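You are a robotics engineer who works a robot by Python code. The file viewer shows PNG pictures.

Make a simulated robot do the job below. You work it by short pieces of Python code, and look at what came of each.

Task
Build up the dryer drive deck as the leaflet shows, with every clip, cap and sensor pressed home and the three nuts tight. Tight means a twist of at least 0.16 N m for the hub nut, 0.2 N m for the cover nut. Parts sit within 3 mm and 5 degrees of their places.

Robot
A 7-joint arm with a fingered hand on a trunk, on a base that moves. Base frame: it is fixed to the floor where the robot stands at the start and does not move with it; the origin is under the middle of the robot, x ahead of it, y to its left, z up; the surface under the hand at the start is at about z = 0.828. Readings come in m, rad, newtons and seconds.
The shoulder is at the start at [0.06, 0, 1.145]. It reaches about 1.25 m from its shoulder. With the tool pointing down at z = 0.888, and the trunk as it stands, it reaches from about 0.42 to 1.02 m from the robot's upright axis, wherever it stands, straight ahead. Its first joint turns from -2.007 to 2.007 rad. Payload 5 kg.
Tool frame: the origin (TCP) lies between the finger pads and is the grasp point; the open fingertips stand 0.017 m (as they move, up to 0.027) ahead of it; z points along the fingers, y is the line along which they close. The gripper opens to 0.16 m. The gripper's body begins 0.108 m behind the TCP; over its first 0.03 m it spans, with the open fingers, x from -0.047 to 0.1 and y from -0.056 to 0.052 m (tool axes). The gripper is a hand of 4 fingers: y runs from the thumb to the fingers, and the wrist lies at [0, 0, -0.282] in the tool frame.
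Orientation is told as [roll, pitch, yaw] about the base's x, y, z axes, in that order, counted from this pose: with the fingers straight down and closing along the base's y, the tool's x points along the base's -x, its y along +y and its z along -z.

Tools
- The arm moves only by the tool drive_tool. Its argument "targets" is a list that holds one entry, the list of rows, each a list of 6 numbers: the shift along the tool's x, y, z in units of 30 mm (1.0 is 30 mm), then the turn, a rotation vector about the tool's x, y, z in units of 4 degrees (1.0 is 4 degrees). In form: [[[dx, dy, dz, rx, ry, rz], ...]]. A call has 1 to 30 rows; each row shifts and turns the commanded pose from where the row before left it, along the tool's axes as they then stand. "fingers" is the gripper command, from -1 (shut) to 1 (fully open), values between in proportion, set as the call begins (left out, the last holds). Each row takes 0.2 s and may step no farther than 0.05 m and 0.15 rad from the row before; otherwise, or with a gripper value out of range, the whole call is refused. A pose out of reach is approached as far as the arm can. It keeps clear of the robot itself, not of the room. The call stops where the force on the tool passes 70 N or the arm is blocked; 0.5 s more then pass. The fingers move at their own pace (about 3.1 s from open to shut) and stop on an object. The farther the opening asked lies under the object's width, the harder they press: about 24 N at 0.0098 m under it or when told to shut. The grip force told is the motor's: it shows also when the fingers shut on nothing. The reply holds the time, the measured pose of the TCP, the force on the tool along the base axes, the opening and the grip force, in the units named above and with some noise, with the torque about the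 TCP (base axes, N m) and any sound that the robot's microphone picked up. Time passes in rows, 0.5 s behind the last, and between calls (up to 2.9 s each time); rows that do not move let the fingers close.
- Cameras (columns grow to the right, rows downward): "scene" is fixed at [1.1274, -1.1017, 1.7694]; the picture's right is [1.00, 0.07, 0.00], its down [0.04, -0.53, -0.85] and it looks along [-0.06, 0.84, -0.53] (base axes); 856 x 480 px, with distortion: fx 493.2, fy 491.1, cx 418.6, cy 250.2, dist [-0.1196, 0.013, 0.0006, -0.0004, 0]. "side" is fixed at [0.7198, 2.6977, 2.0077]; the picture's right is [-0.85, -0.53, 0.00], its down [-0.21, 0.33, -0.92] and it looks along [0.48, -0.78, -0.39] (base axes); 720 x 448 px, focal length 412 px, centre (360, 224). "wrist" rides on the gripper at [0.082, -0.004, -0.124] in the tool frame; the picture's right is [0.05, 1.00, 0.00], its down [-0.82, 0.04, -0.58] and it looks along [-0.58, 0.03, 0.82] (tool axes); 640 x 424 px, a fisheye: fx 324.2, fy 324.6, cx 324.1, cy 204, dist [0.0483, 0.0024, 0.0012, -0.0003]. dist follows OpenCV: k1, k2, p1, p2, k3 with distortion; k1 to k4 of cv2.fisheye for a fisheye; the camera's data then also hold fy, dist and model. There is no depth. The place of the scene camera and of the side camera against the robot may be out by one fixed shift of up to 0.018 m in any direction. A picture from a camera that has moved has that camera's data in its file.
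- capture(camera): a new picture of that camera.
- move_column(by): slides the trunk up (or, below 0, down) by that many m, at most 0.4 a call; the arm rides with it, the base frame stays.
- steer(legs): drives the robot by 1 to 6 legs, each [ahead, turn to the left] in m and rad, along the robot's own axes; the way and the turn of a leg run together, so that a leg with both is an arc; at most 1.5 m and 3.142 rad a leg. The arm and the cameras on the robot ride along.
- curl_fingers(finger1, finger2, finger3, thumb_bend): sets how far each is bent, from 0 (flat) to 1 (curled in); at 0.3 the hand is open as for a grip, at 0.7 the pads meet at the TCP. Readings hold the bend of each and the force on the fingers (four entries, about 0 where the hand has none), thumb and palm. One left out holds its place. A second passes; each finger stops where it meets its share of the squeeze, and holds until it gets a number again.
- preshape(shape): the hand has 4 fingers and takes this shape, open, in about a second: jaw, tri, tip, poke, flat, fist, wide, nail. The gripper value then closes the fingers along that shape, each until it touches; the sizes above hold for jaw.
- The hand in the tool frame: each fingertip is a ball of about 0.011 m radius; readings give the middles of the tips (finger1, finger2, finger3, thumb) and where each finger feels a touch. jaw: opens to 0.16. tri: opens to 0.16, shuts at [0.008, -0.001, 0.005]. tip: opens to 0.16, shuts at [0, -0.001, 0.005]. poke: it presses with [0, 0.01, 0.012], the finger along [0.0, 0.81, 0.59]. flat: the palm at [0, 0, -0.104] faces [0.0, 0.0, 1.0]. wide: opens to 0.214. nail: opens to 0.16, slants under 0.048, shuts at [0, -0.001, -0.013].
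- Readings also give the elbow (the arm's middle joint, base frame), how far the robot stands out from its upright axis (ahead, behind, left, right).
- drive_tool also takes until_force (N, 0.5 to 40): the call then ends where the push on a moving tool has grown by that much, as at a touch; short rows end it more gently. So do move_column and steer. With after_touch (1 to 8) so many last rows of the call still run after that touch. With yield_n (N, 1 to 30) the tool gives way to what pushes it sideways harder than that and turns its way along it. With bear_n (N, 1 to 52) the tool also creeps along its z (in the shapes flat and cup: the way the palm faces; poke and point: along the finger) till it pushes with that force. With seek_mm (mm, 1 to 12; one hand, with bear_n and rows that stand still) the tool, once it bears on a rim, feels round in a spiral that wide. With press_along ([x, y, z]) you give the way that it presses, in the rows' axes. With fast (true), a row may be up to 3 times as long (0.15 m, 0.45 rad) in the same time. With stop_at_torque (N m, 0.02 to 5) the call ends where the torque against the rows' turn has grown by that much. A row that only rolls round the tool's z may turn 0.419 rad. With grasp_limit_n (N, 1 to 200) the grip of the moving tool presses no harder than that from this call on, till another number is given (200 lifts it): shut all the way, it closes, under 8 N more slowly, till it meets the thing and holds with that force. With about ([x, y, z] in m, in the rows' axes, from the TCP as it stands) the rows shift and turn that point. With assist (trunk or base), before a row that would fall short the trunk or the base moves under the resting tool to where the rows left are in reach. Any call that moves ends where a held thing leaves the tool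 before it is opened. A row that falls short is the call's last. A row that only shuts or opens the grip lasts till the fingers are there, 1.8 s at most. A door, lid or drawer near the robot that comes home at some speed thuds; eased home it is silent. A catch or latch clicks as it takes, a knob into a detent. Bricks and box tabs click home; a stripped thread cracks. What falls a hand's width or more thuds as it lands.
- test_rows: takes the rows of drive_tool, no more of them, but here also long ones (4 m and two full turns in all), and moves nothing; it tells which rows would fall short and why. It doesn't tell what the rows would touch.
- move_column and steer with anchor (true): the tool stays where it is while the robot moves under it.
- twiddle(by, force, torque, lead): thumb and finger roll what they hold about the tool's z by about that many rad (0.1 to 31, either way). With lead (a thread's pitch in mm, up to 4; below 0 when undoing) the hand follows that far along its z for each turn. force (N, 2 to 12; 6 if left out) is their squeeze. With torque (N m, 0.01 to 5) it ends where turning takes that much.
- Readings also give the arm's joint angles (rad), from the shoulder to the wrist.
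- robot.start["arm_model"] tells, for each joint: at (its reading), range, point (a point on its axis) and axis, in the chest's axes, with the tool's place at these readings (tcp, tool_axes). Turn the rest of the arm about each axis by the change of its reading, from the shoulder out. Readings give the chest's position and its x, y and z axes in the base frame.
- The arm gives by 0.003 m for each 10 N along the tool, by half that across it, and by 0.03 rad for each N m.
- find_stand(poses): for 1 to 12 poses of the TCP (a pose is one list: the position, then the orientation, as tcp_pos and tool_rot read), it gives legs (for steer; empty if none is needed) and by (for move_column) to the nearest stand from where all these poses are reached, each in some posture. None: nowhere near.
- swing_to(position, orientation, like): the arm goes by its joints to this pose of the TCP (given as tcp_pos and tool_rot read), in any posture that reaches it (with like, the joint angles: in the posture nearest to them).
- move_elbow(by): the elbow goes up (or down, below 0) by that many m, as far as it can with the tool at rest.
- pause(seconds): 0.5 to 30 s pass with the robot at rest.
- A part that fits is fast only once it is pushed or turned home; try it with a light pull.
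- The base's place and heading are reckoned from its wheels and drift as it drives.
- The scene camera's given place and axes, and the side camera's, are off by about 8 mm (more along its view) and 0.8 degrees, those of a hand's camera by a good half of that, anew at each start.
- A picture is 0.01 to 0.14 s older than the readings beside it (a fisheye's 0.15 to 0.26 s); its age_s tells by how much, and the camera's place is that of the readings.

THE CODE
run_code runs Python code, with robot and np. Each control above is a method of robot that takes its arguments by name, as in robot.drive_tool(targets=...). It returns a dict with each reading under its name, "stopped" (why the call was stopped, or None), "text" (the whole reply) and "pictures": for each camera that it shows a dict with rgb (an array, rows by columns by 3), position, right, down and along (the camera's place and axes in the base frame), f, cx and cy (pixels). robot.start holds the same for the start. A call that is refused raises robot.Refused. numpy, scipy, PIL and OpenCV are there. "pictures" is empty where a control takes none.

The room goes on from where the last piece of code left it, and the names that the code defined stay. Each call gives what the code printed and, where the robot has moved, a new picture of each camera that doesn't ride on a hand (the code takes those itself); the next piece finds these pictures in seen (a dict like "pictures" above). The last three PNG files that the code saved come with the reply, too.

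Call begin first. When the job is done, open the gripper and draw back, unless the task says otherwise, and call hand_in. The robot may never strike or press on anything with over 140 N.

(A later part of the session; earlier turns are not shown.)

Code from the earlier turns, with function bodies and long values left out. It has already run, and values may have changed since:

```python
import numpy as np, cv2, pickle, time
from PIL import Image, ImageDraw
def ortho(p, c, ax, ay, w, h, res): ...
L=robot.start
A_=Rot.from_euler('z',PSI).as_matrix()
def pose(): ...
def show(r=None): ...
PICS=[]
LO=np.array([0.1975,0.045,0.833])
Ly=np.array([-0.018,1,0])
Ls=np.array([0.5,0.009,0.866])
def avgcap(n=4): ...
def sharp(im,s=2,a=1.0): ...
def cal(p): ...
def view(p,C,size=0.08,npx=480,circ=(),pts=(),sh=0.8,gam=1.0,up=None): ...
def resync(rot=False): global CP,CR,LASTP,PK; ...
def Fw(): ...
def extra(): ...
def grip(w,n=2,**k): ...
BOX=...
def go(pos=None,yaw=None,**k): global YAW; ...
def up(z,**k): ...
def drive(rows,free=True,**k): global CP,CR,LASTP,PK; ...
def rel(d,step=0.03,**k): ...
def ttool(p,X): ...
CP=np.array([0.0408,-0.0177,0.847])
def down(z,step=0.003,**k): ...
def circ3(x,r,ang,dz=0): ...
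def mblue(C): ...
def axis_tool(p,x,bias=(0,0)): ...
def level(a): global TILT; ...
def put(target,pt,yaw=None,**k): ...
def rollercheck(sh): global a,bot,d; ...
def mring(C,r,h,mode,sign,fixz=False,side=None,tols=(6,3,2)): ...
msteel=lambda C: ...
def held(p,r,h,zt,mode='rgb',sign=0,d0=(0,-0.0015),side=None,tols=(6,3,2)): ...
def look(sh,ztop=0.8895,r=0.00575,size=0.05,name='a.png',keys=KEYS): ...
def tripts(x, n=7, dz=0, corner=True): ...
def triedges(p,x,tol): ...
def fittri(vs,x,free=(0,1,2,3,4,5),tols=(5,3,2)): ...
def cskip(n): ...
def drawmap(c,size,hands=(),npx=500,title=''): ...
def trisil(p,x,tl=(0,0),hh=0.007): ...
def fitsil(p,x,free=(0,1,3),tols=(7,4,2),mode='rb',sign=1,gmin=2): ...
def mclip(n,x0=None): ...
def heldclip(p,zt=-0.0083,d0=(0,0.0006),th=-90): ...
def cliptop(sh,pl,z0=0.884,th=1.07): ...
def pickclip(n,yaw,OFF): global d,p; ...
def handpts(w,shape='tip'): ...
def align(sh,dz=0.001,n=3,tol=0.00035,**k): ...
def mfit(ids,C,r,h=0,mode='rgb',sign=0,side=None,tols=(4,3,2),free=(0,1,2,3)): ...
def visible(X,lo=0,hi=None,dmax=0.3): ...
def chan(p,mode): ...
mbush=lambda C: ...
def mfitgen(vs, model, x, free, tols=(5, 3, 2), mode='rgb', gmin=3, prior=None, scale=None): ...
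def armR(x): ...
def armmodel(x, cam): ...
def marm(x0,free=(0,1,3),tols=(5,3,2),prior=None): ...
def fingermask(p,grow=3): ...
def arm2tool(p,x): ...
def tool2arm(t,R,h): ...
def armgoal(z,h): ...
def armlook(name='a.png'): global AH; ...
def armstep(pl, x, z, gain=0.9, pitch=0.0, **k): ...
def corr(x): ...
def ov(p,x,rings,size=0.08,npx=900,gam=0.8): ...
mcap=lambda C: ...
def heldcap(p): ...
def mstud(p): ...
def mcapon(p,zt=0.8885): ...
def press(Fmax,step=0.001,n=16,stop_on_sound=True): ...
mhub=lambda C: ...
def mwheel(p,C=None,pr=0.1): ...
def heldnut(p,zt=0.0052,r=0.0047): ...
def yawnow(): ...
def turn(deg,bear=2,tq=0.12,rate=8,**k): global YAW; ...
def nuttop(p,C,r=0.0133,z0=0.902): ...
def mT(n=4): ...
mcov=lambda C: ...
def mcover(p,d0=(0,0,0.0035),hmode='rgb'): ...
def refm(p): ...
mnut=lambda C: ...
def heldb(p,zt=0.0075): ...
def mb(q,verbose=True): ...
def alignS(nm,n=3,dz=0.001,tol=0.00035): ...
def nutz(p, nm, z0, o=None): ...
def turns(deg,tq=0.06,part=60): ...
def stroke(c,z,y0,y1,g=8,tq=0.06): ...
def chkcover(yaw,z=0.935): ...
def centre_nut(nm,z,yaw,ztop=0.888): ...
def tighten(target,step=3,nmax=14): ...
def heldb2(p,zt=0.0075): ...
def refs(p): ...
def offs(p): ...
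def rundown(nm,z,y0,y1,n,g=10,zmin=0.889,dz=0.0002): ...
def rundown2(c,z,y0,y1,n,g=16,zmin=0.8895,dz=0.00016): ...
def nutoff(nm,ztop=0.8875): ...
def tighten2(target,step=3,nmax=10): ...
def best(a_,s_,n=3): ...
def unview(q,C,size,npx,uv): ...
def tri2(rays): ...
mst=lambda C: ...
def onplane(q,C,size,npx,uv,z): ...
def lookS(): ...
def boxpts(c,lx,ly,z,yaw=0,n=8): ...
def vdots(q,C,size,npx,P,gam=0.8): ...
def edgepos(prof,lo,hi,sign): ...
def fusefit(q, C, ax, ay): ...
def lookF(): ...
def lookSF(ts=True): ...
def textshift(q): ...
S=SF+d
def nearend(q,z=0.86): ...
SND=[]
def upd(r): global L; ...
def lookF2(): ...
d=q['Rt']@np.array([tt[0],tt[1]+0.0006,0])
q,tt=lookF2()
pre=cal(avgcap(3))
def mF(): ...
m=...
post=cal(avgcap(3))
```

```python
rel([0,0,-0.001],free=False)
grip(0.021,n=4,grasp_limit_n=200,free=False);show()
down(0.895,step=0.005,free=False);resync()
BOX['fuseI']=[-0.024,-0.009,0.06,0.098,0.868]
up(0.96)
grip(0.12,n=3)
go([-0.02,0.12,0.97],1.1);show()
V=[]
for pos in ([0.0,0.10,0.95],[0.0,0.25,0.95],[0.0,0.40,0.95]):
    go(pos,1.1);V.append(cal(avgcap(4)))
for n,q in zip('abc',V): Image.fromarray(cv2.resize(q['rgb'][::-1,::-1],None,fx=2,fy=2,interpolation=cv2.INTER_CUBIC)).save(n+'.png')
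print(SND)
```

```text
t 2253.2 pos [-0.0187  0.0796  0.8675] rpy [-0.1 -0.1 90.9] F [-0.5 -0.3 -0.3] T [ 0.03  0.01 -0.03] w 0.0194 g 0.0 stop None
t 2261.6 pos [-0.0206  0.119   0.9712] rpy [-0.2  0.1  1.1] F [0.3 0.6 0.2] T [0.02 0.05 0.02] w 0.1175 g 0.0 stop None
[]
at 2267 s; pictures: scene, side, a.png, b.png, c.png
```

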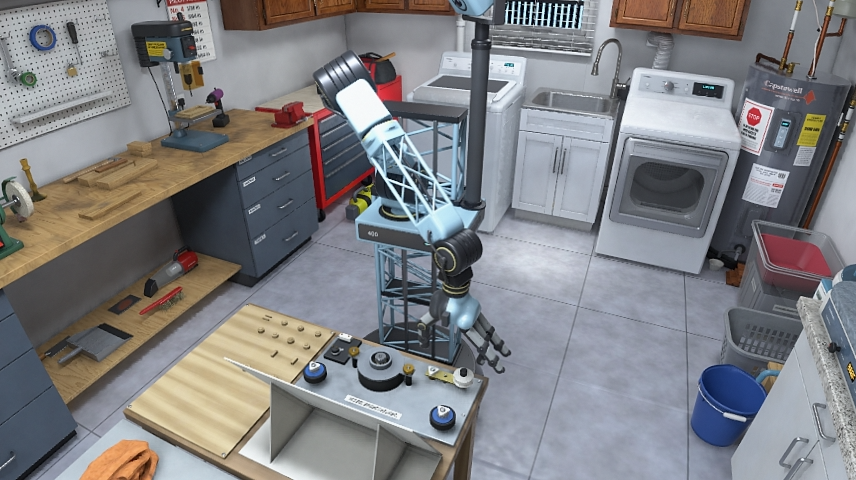

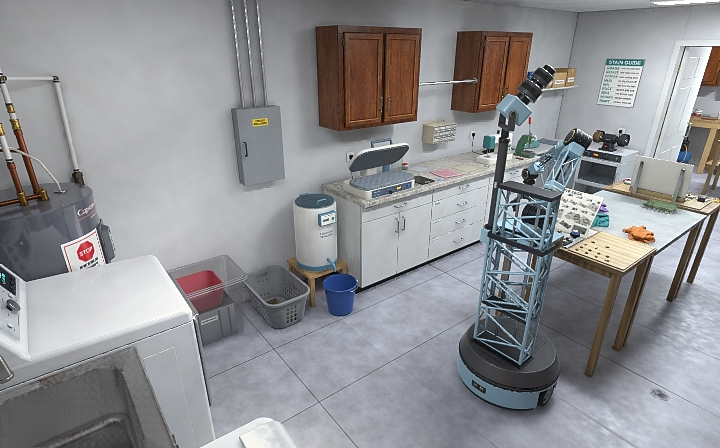

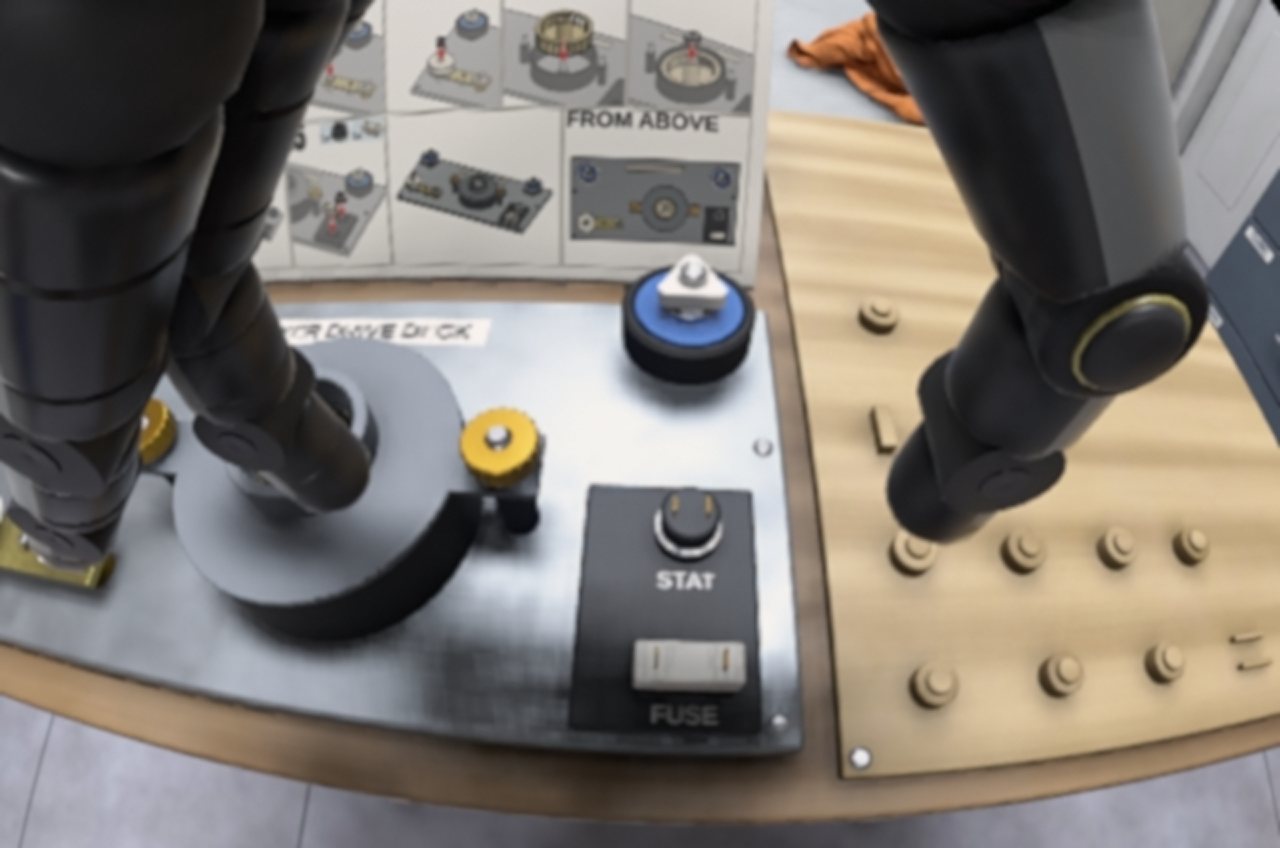

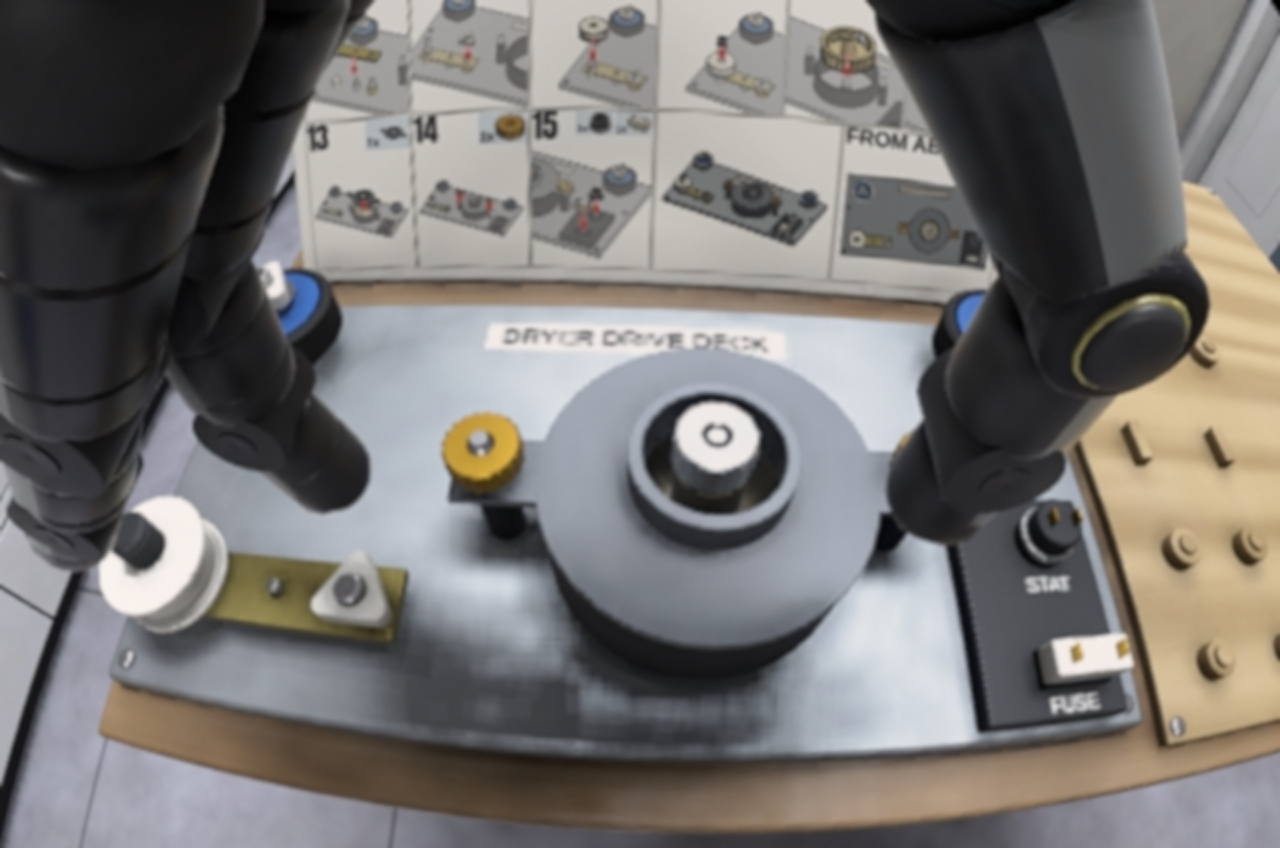

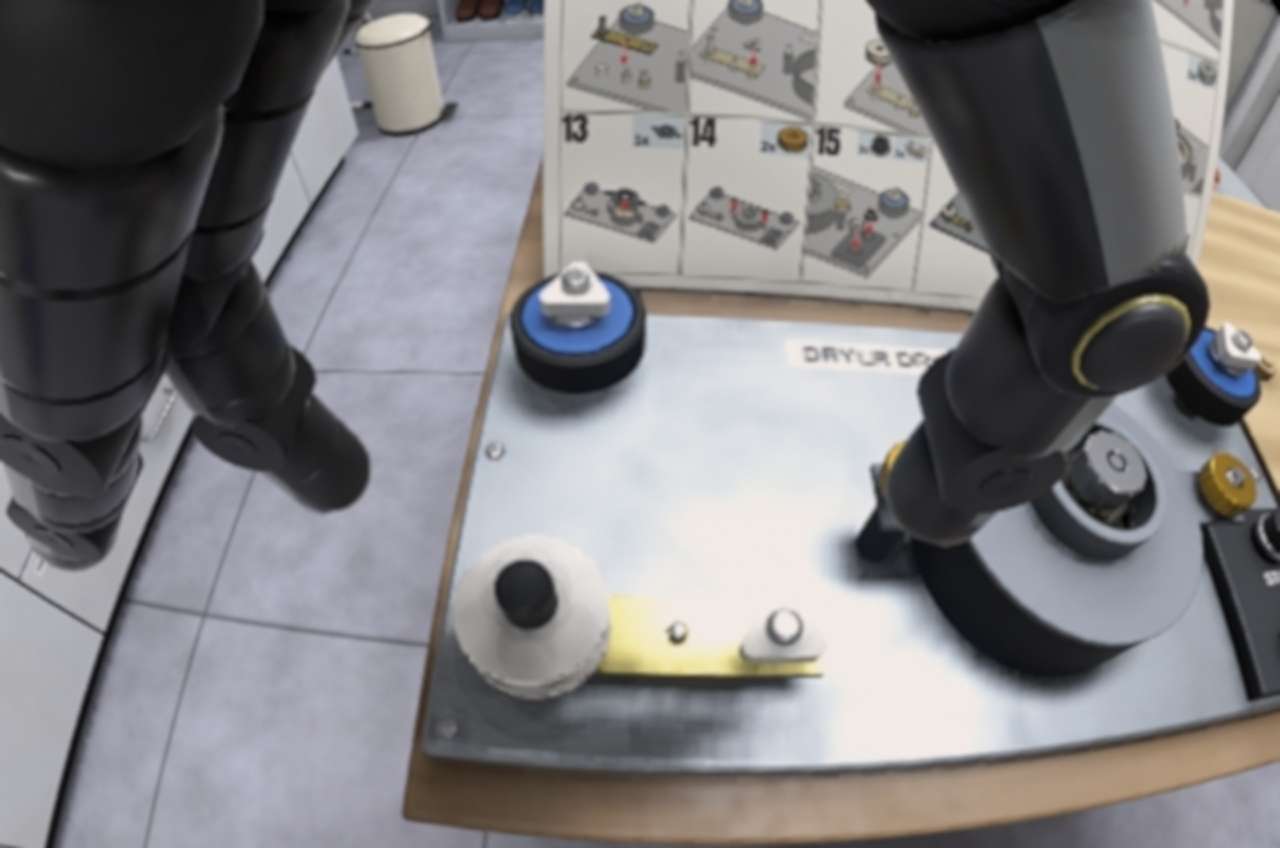

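```python
Cl=LO+Ly*0.21+Ls*0.15;nrm=np.cross(Ly,Ls)
c=[]
for i,q in enumerate(PICS):
    try: q=cal(q)
    except Exception: continue
    v=Cl-q['position'];D=np.linalg.norm(v)
    ca=v@q['along']/D;cn=abs(v@nrm)/D
    if ca>0.85 and cn>0.8: c.append((round(D,3),i,round(ca,2),round(cn,2)))
print(sorted(c)[:20])
import glob,os
print(sorted(glob.glob('*.png')))
Image.fromarray(cv2.resize(seen['scene']['rgb'][290:480,110:510],None,fx=3.5,fy=3.5,interpolation=cv2.INTER_CUBIC)).save('b.png')
if c:
    i=sorted(c)[0][1]
    Image.fromarray(sharp(ortho(cal(PICS[i]),Cl,-Ly,-Ls,0.44,0.32,0.0003),2,0.8)).save('a.png')
```

```text
[(np.float64(0.197), 4, np.float64(0.95), np.float64(0.99)), (np.float64(0.229), 7, np.float64(0.99), np.float64(0.84)), (np.float64(0.311), 36, np.float64(0.94), np.float64(0.94)), (np.float64(0.317), 2, np.float64(0.97), np.float64(0.98)), (np.float64(0.335), 72, np.float64(0.87), np.float64(1.0)), (np.float64(0.376), 37, np.float64(0.86), np.float64(0.87)), (np.float64(0.407), 1, np.float64(0.99), np.float64(0.95))]
['a.png', 'b.png', 'c.png', 'l0.png', 'l1.png', 'l2.png', 's.png', 's2.png', 'w.png', 'w2.png']
at 2267 s; pictures: b.png, a.png
```

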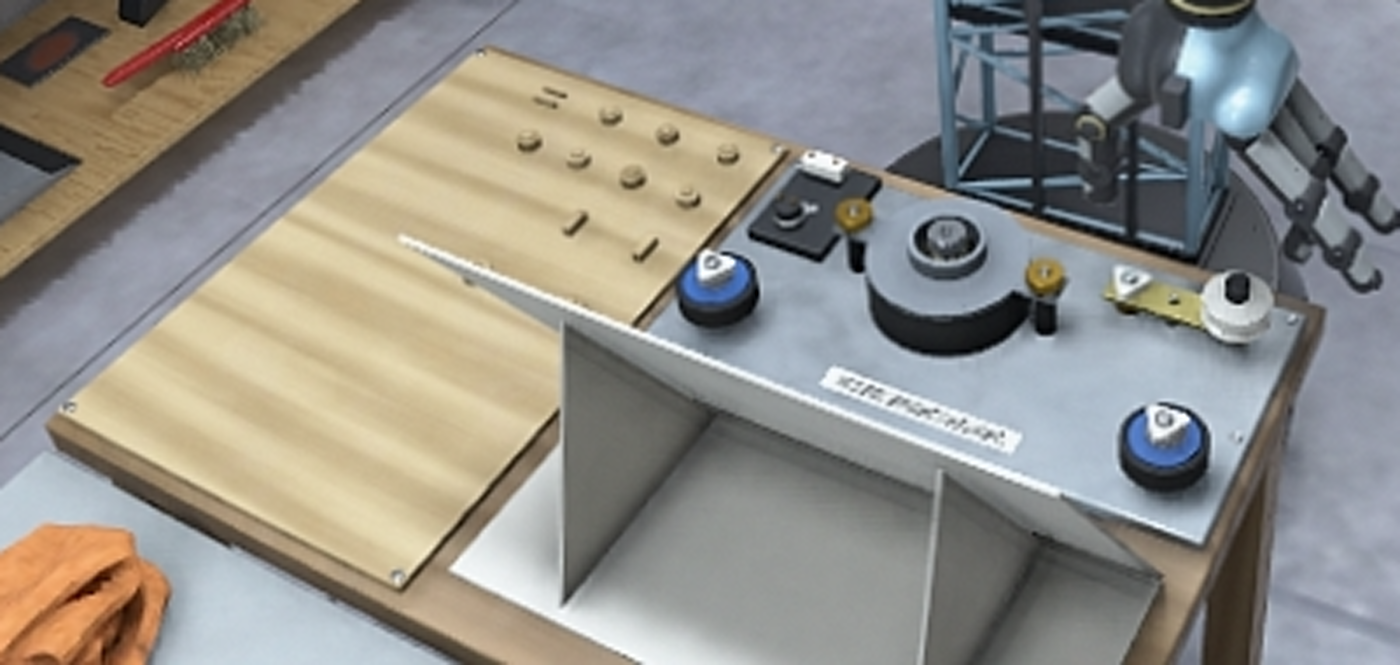

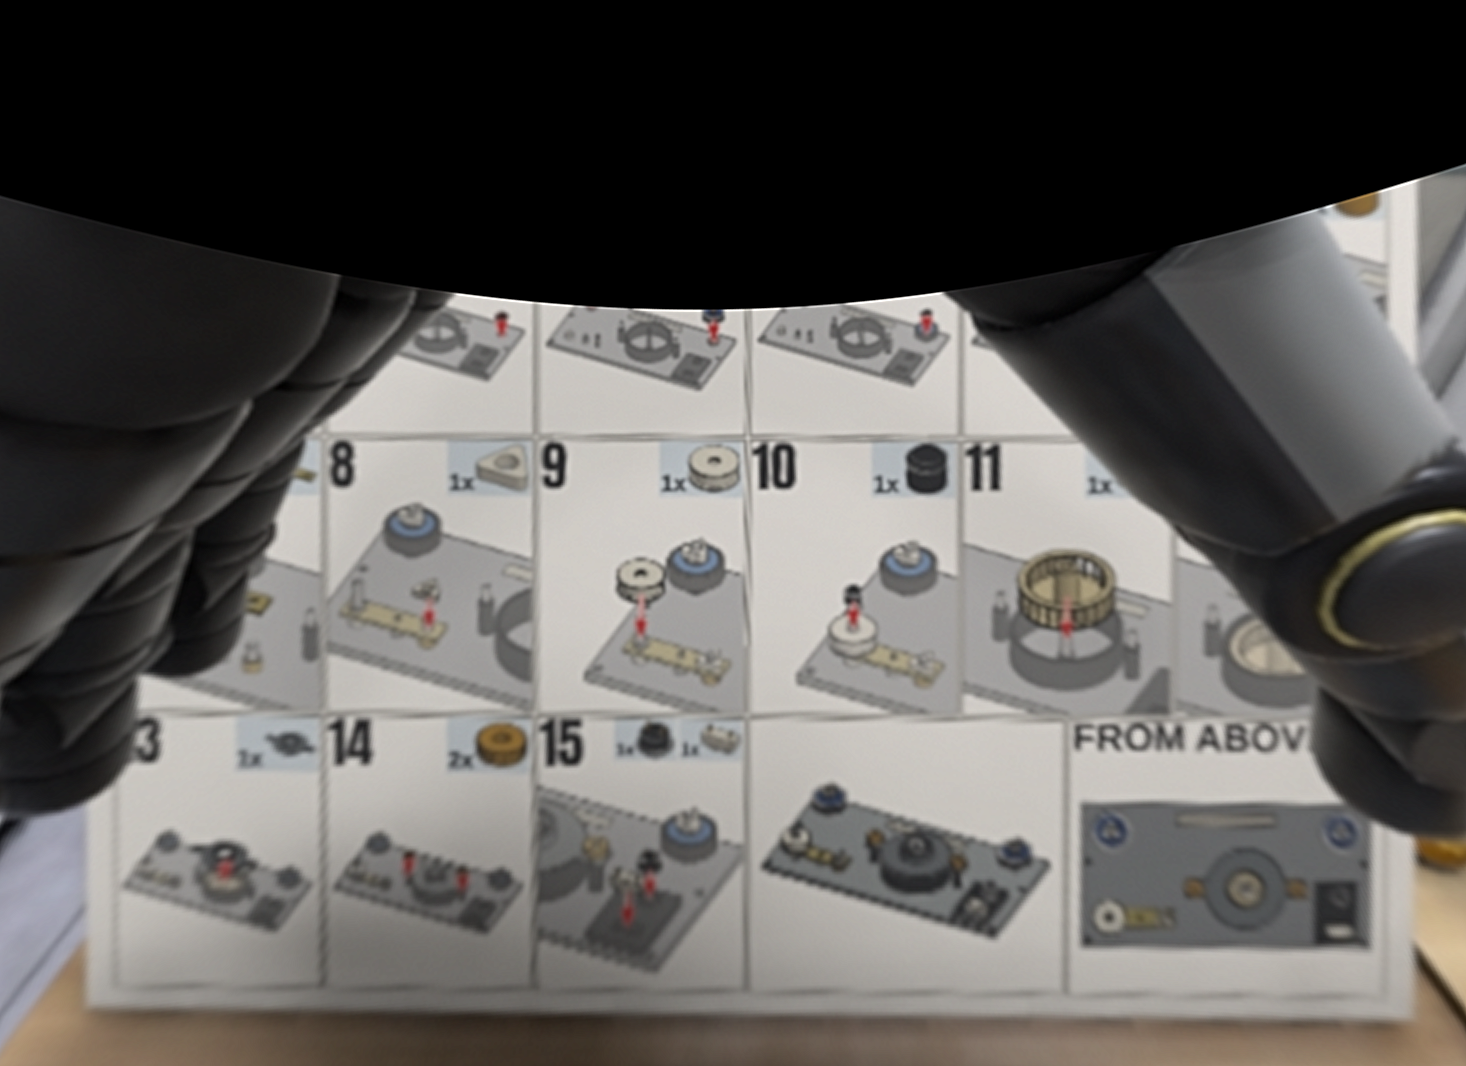

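```python
go([0.0,0.40,1.03],1.1)
drive([[0]*6]*4,fingers=1,grasp_limit_n=200)
go([-0.11,0.25,1.06],1.1);upd(robot.pause(seconds=2));show();extra()
q=cal(avgcap(3));Image.fromarray(cv2.resize(q['rgb'][::-1,::-1],None,fx=2,fy=2,interpolation=cv2.INTER_CUBIC)).save('a.png');print(SND)
```

```text
t 2274.3 pos [-0.1103  0.2482  1.0585] rpy [ 0.2 -0.2  1. ] F [ 0.8 -0.6  1.1] T [-0.01  0.02  0.01] w 0.1595 g 0.1 stop None
    finger forces: [0.0, 0.1, 0.0, 0.0, 0.0, 0.0] | fingertips: [[0.0294, 0.1222, -0.0125], [0.0002, 0.0911, 0.0058], [-0.0299, 0.1243, -0.0152], [-0.0005, -0.0932, 0.0036]]
[]
at 2275 s; pictures: scene, side, a.png
```

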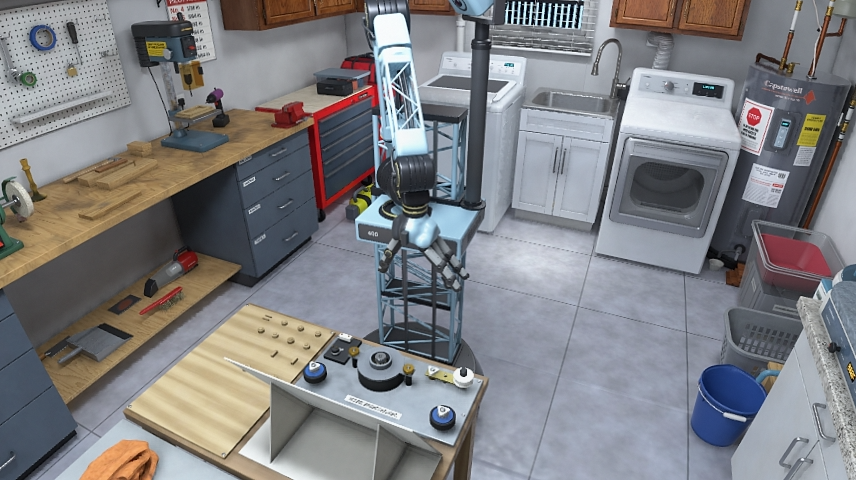

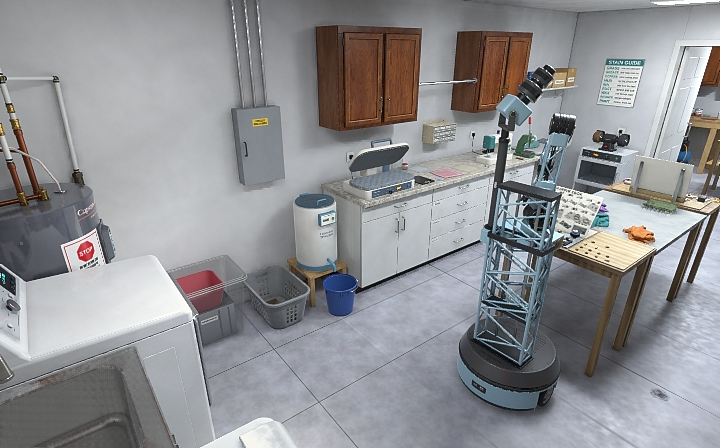

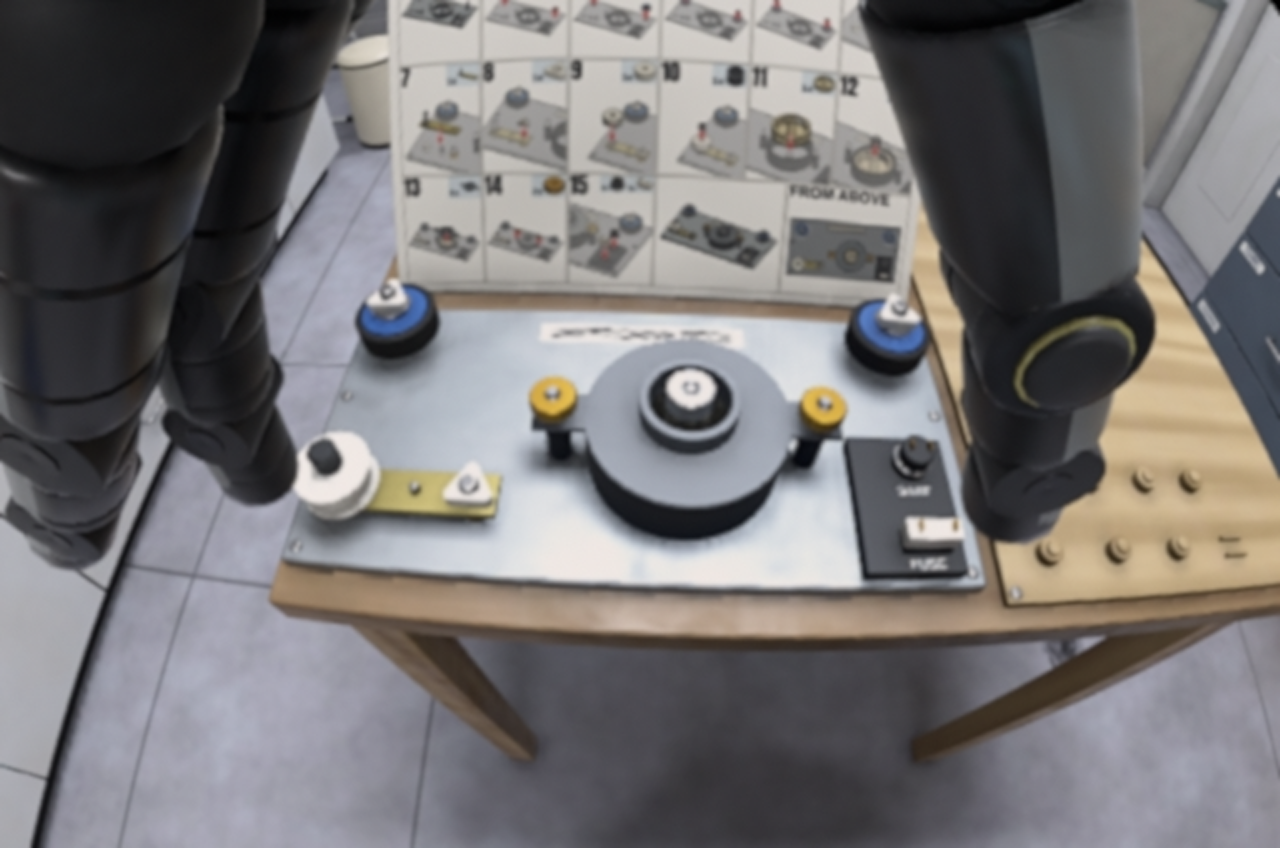

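Request:
hand_in()

```text
Handed in.
```

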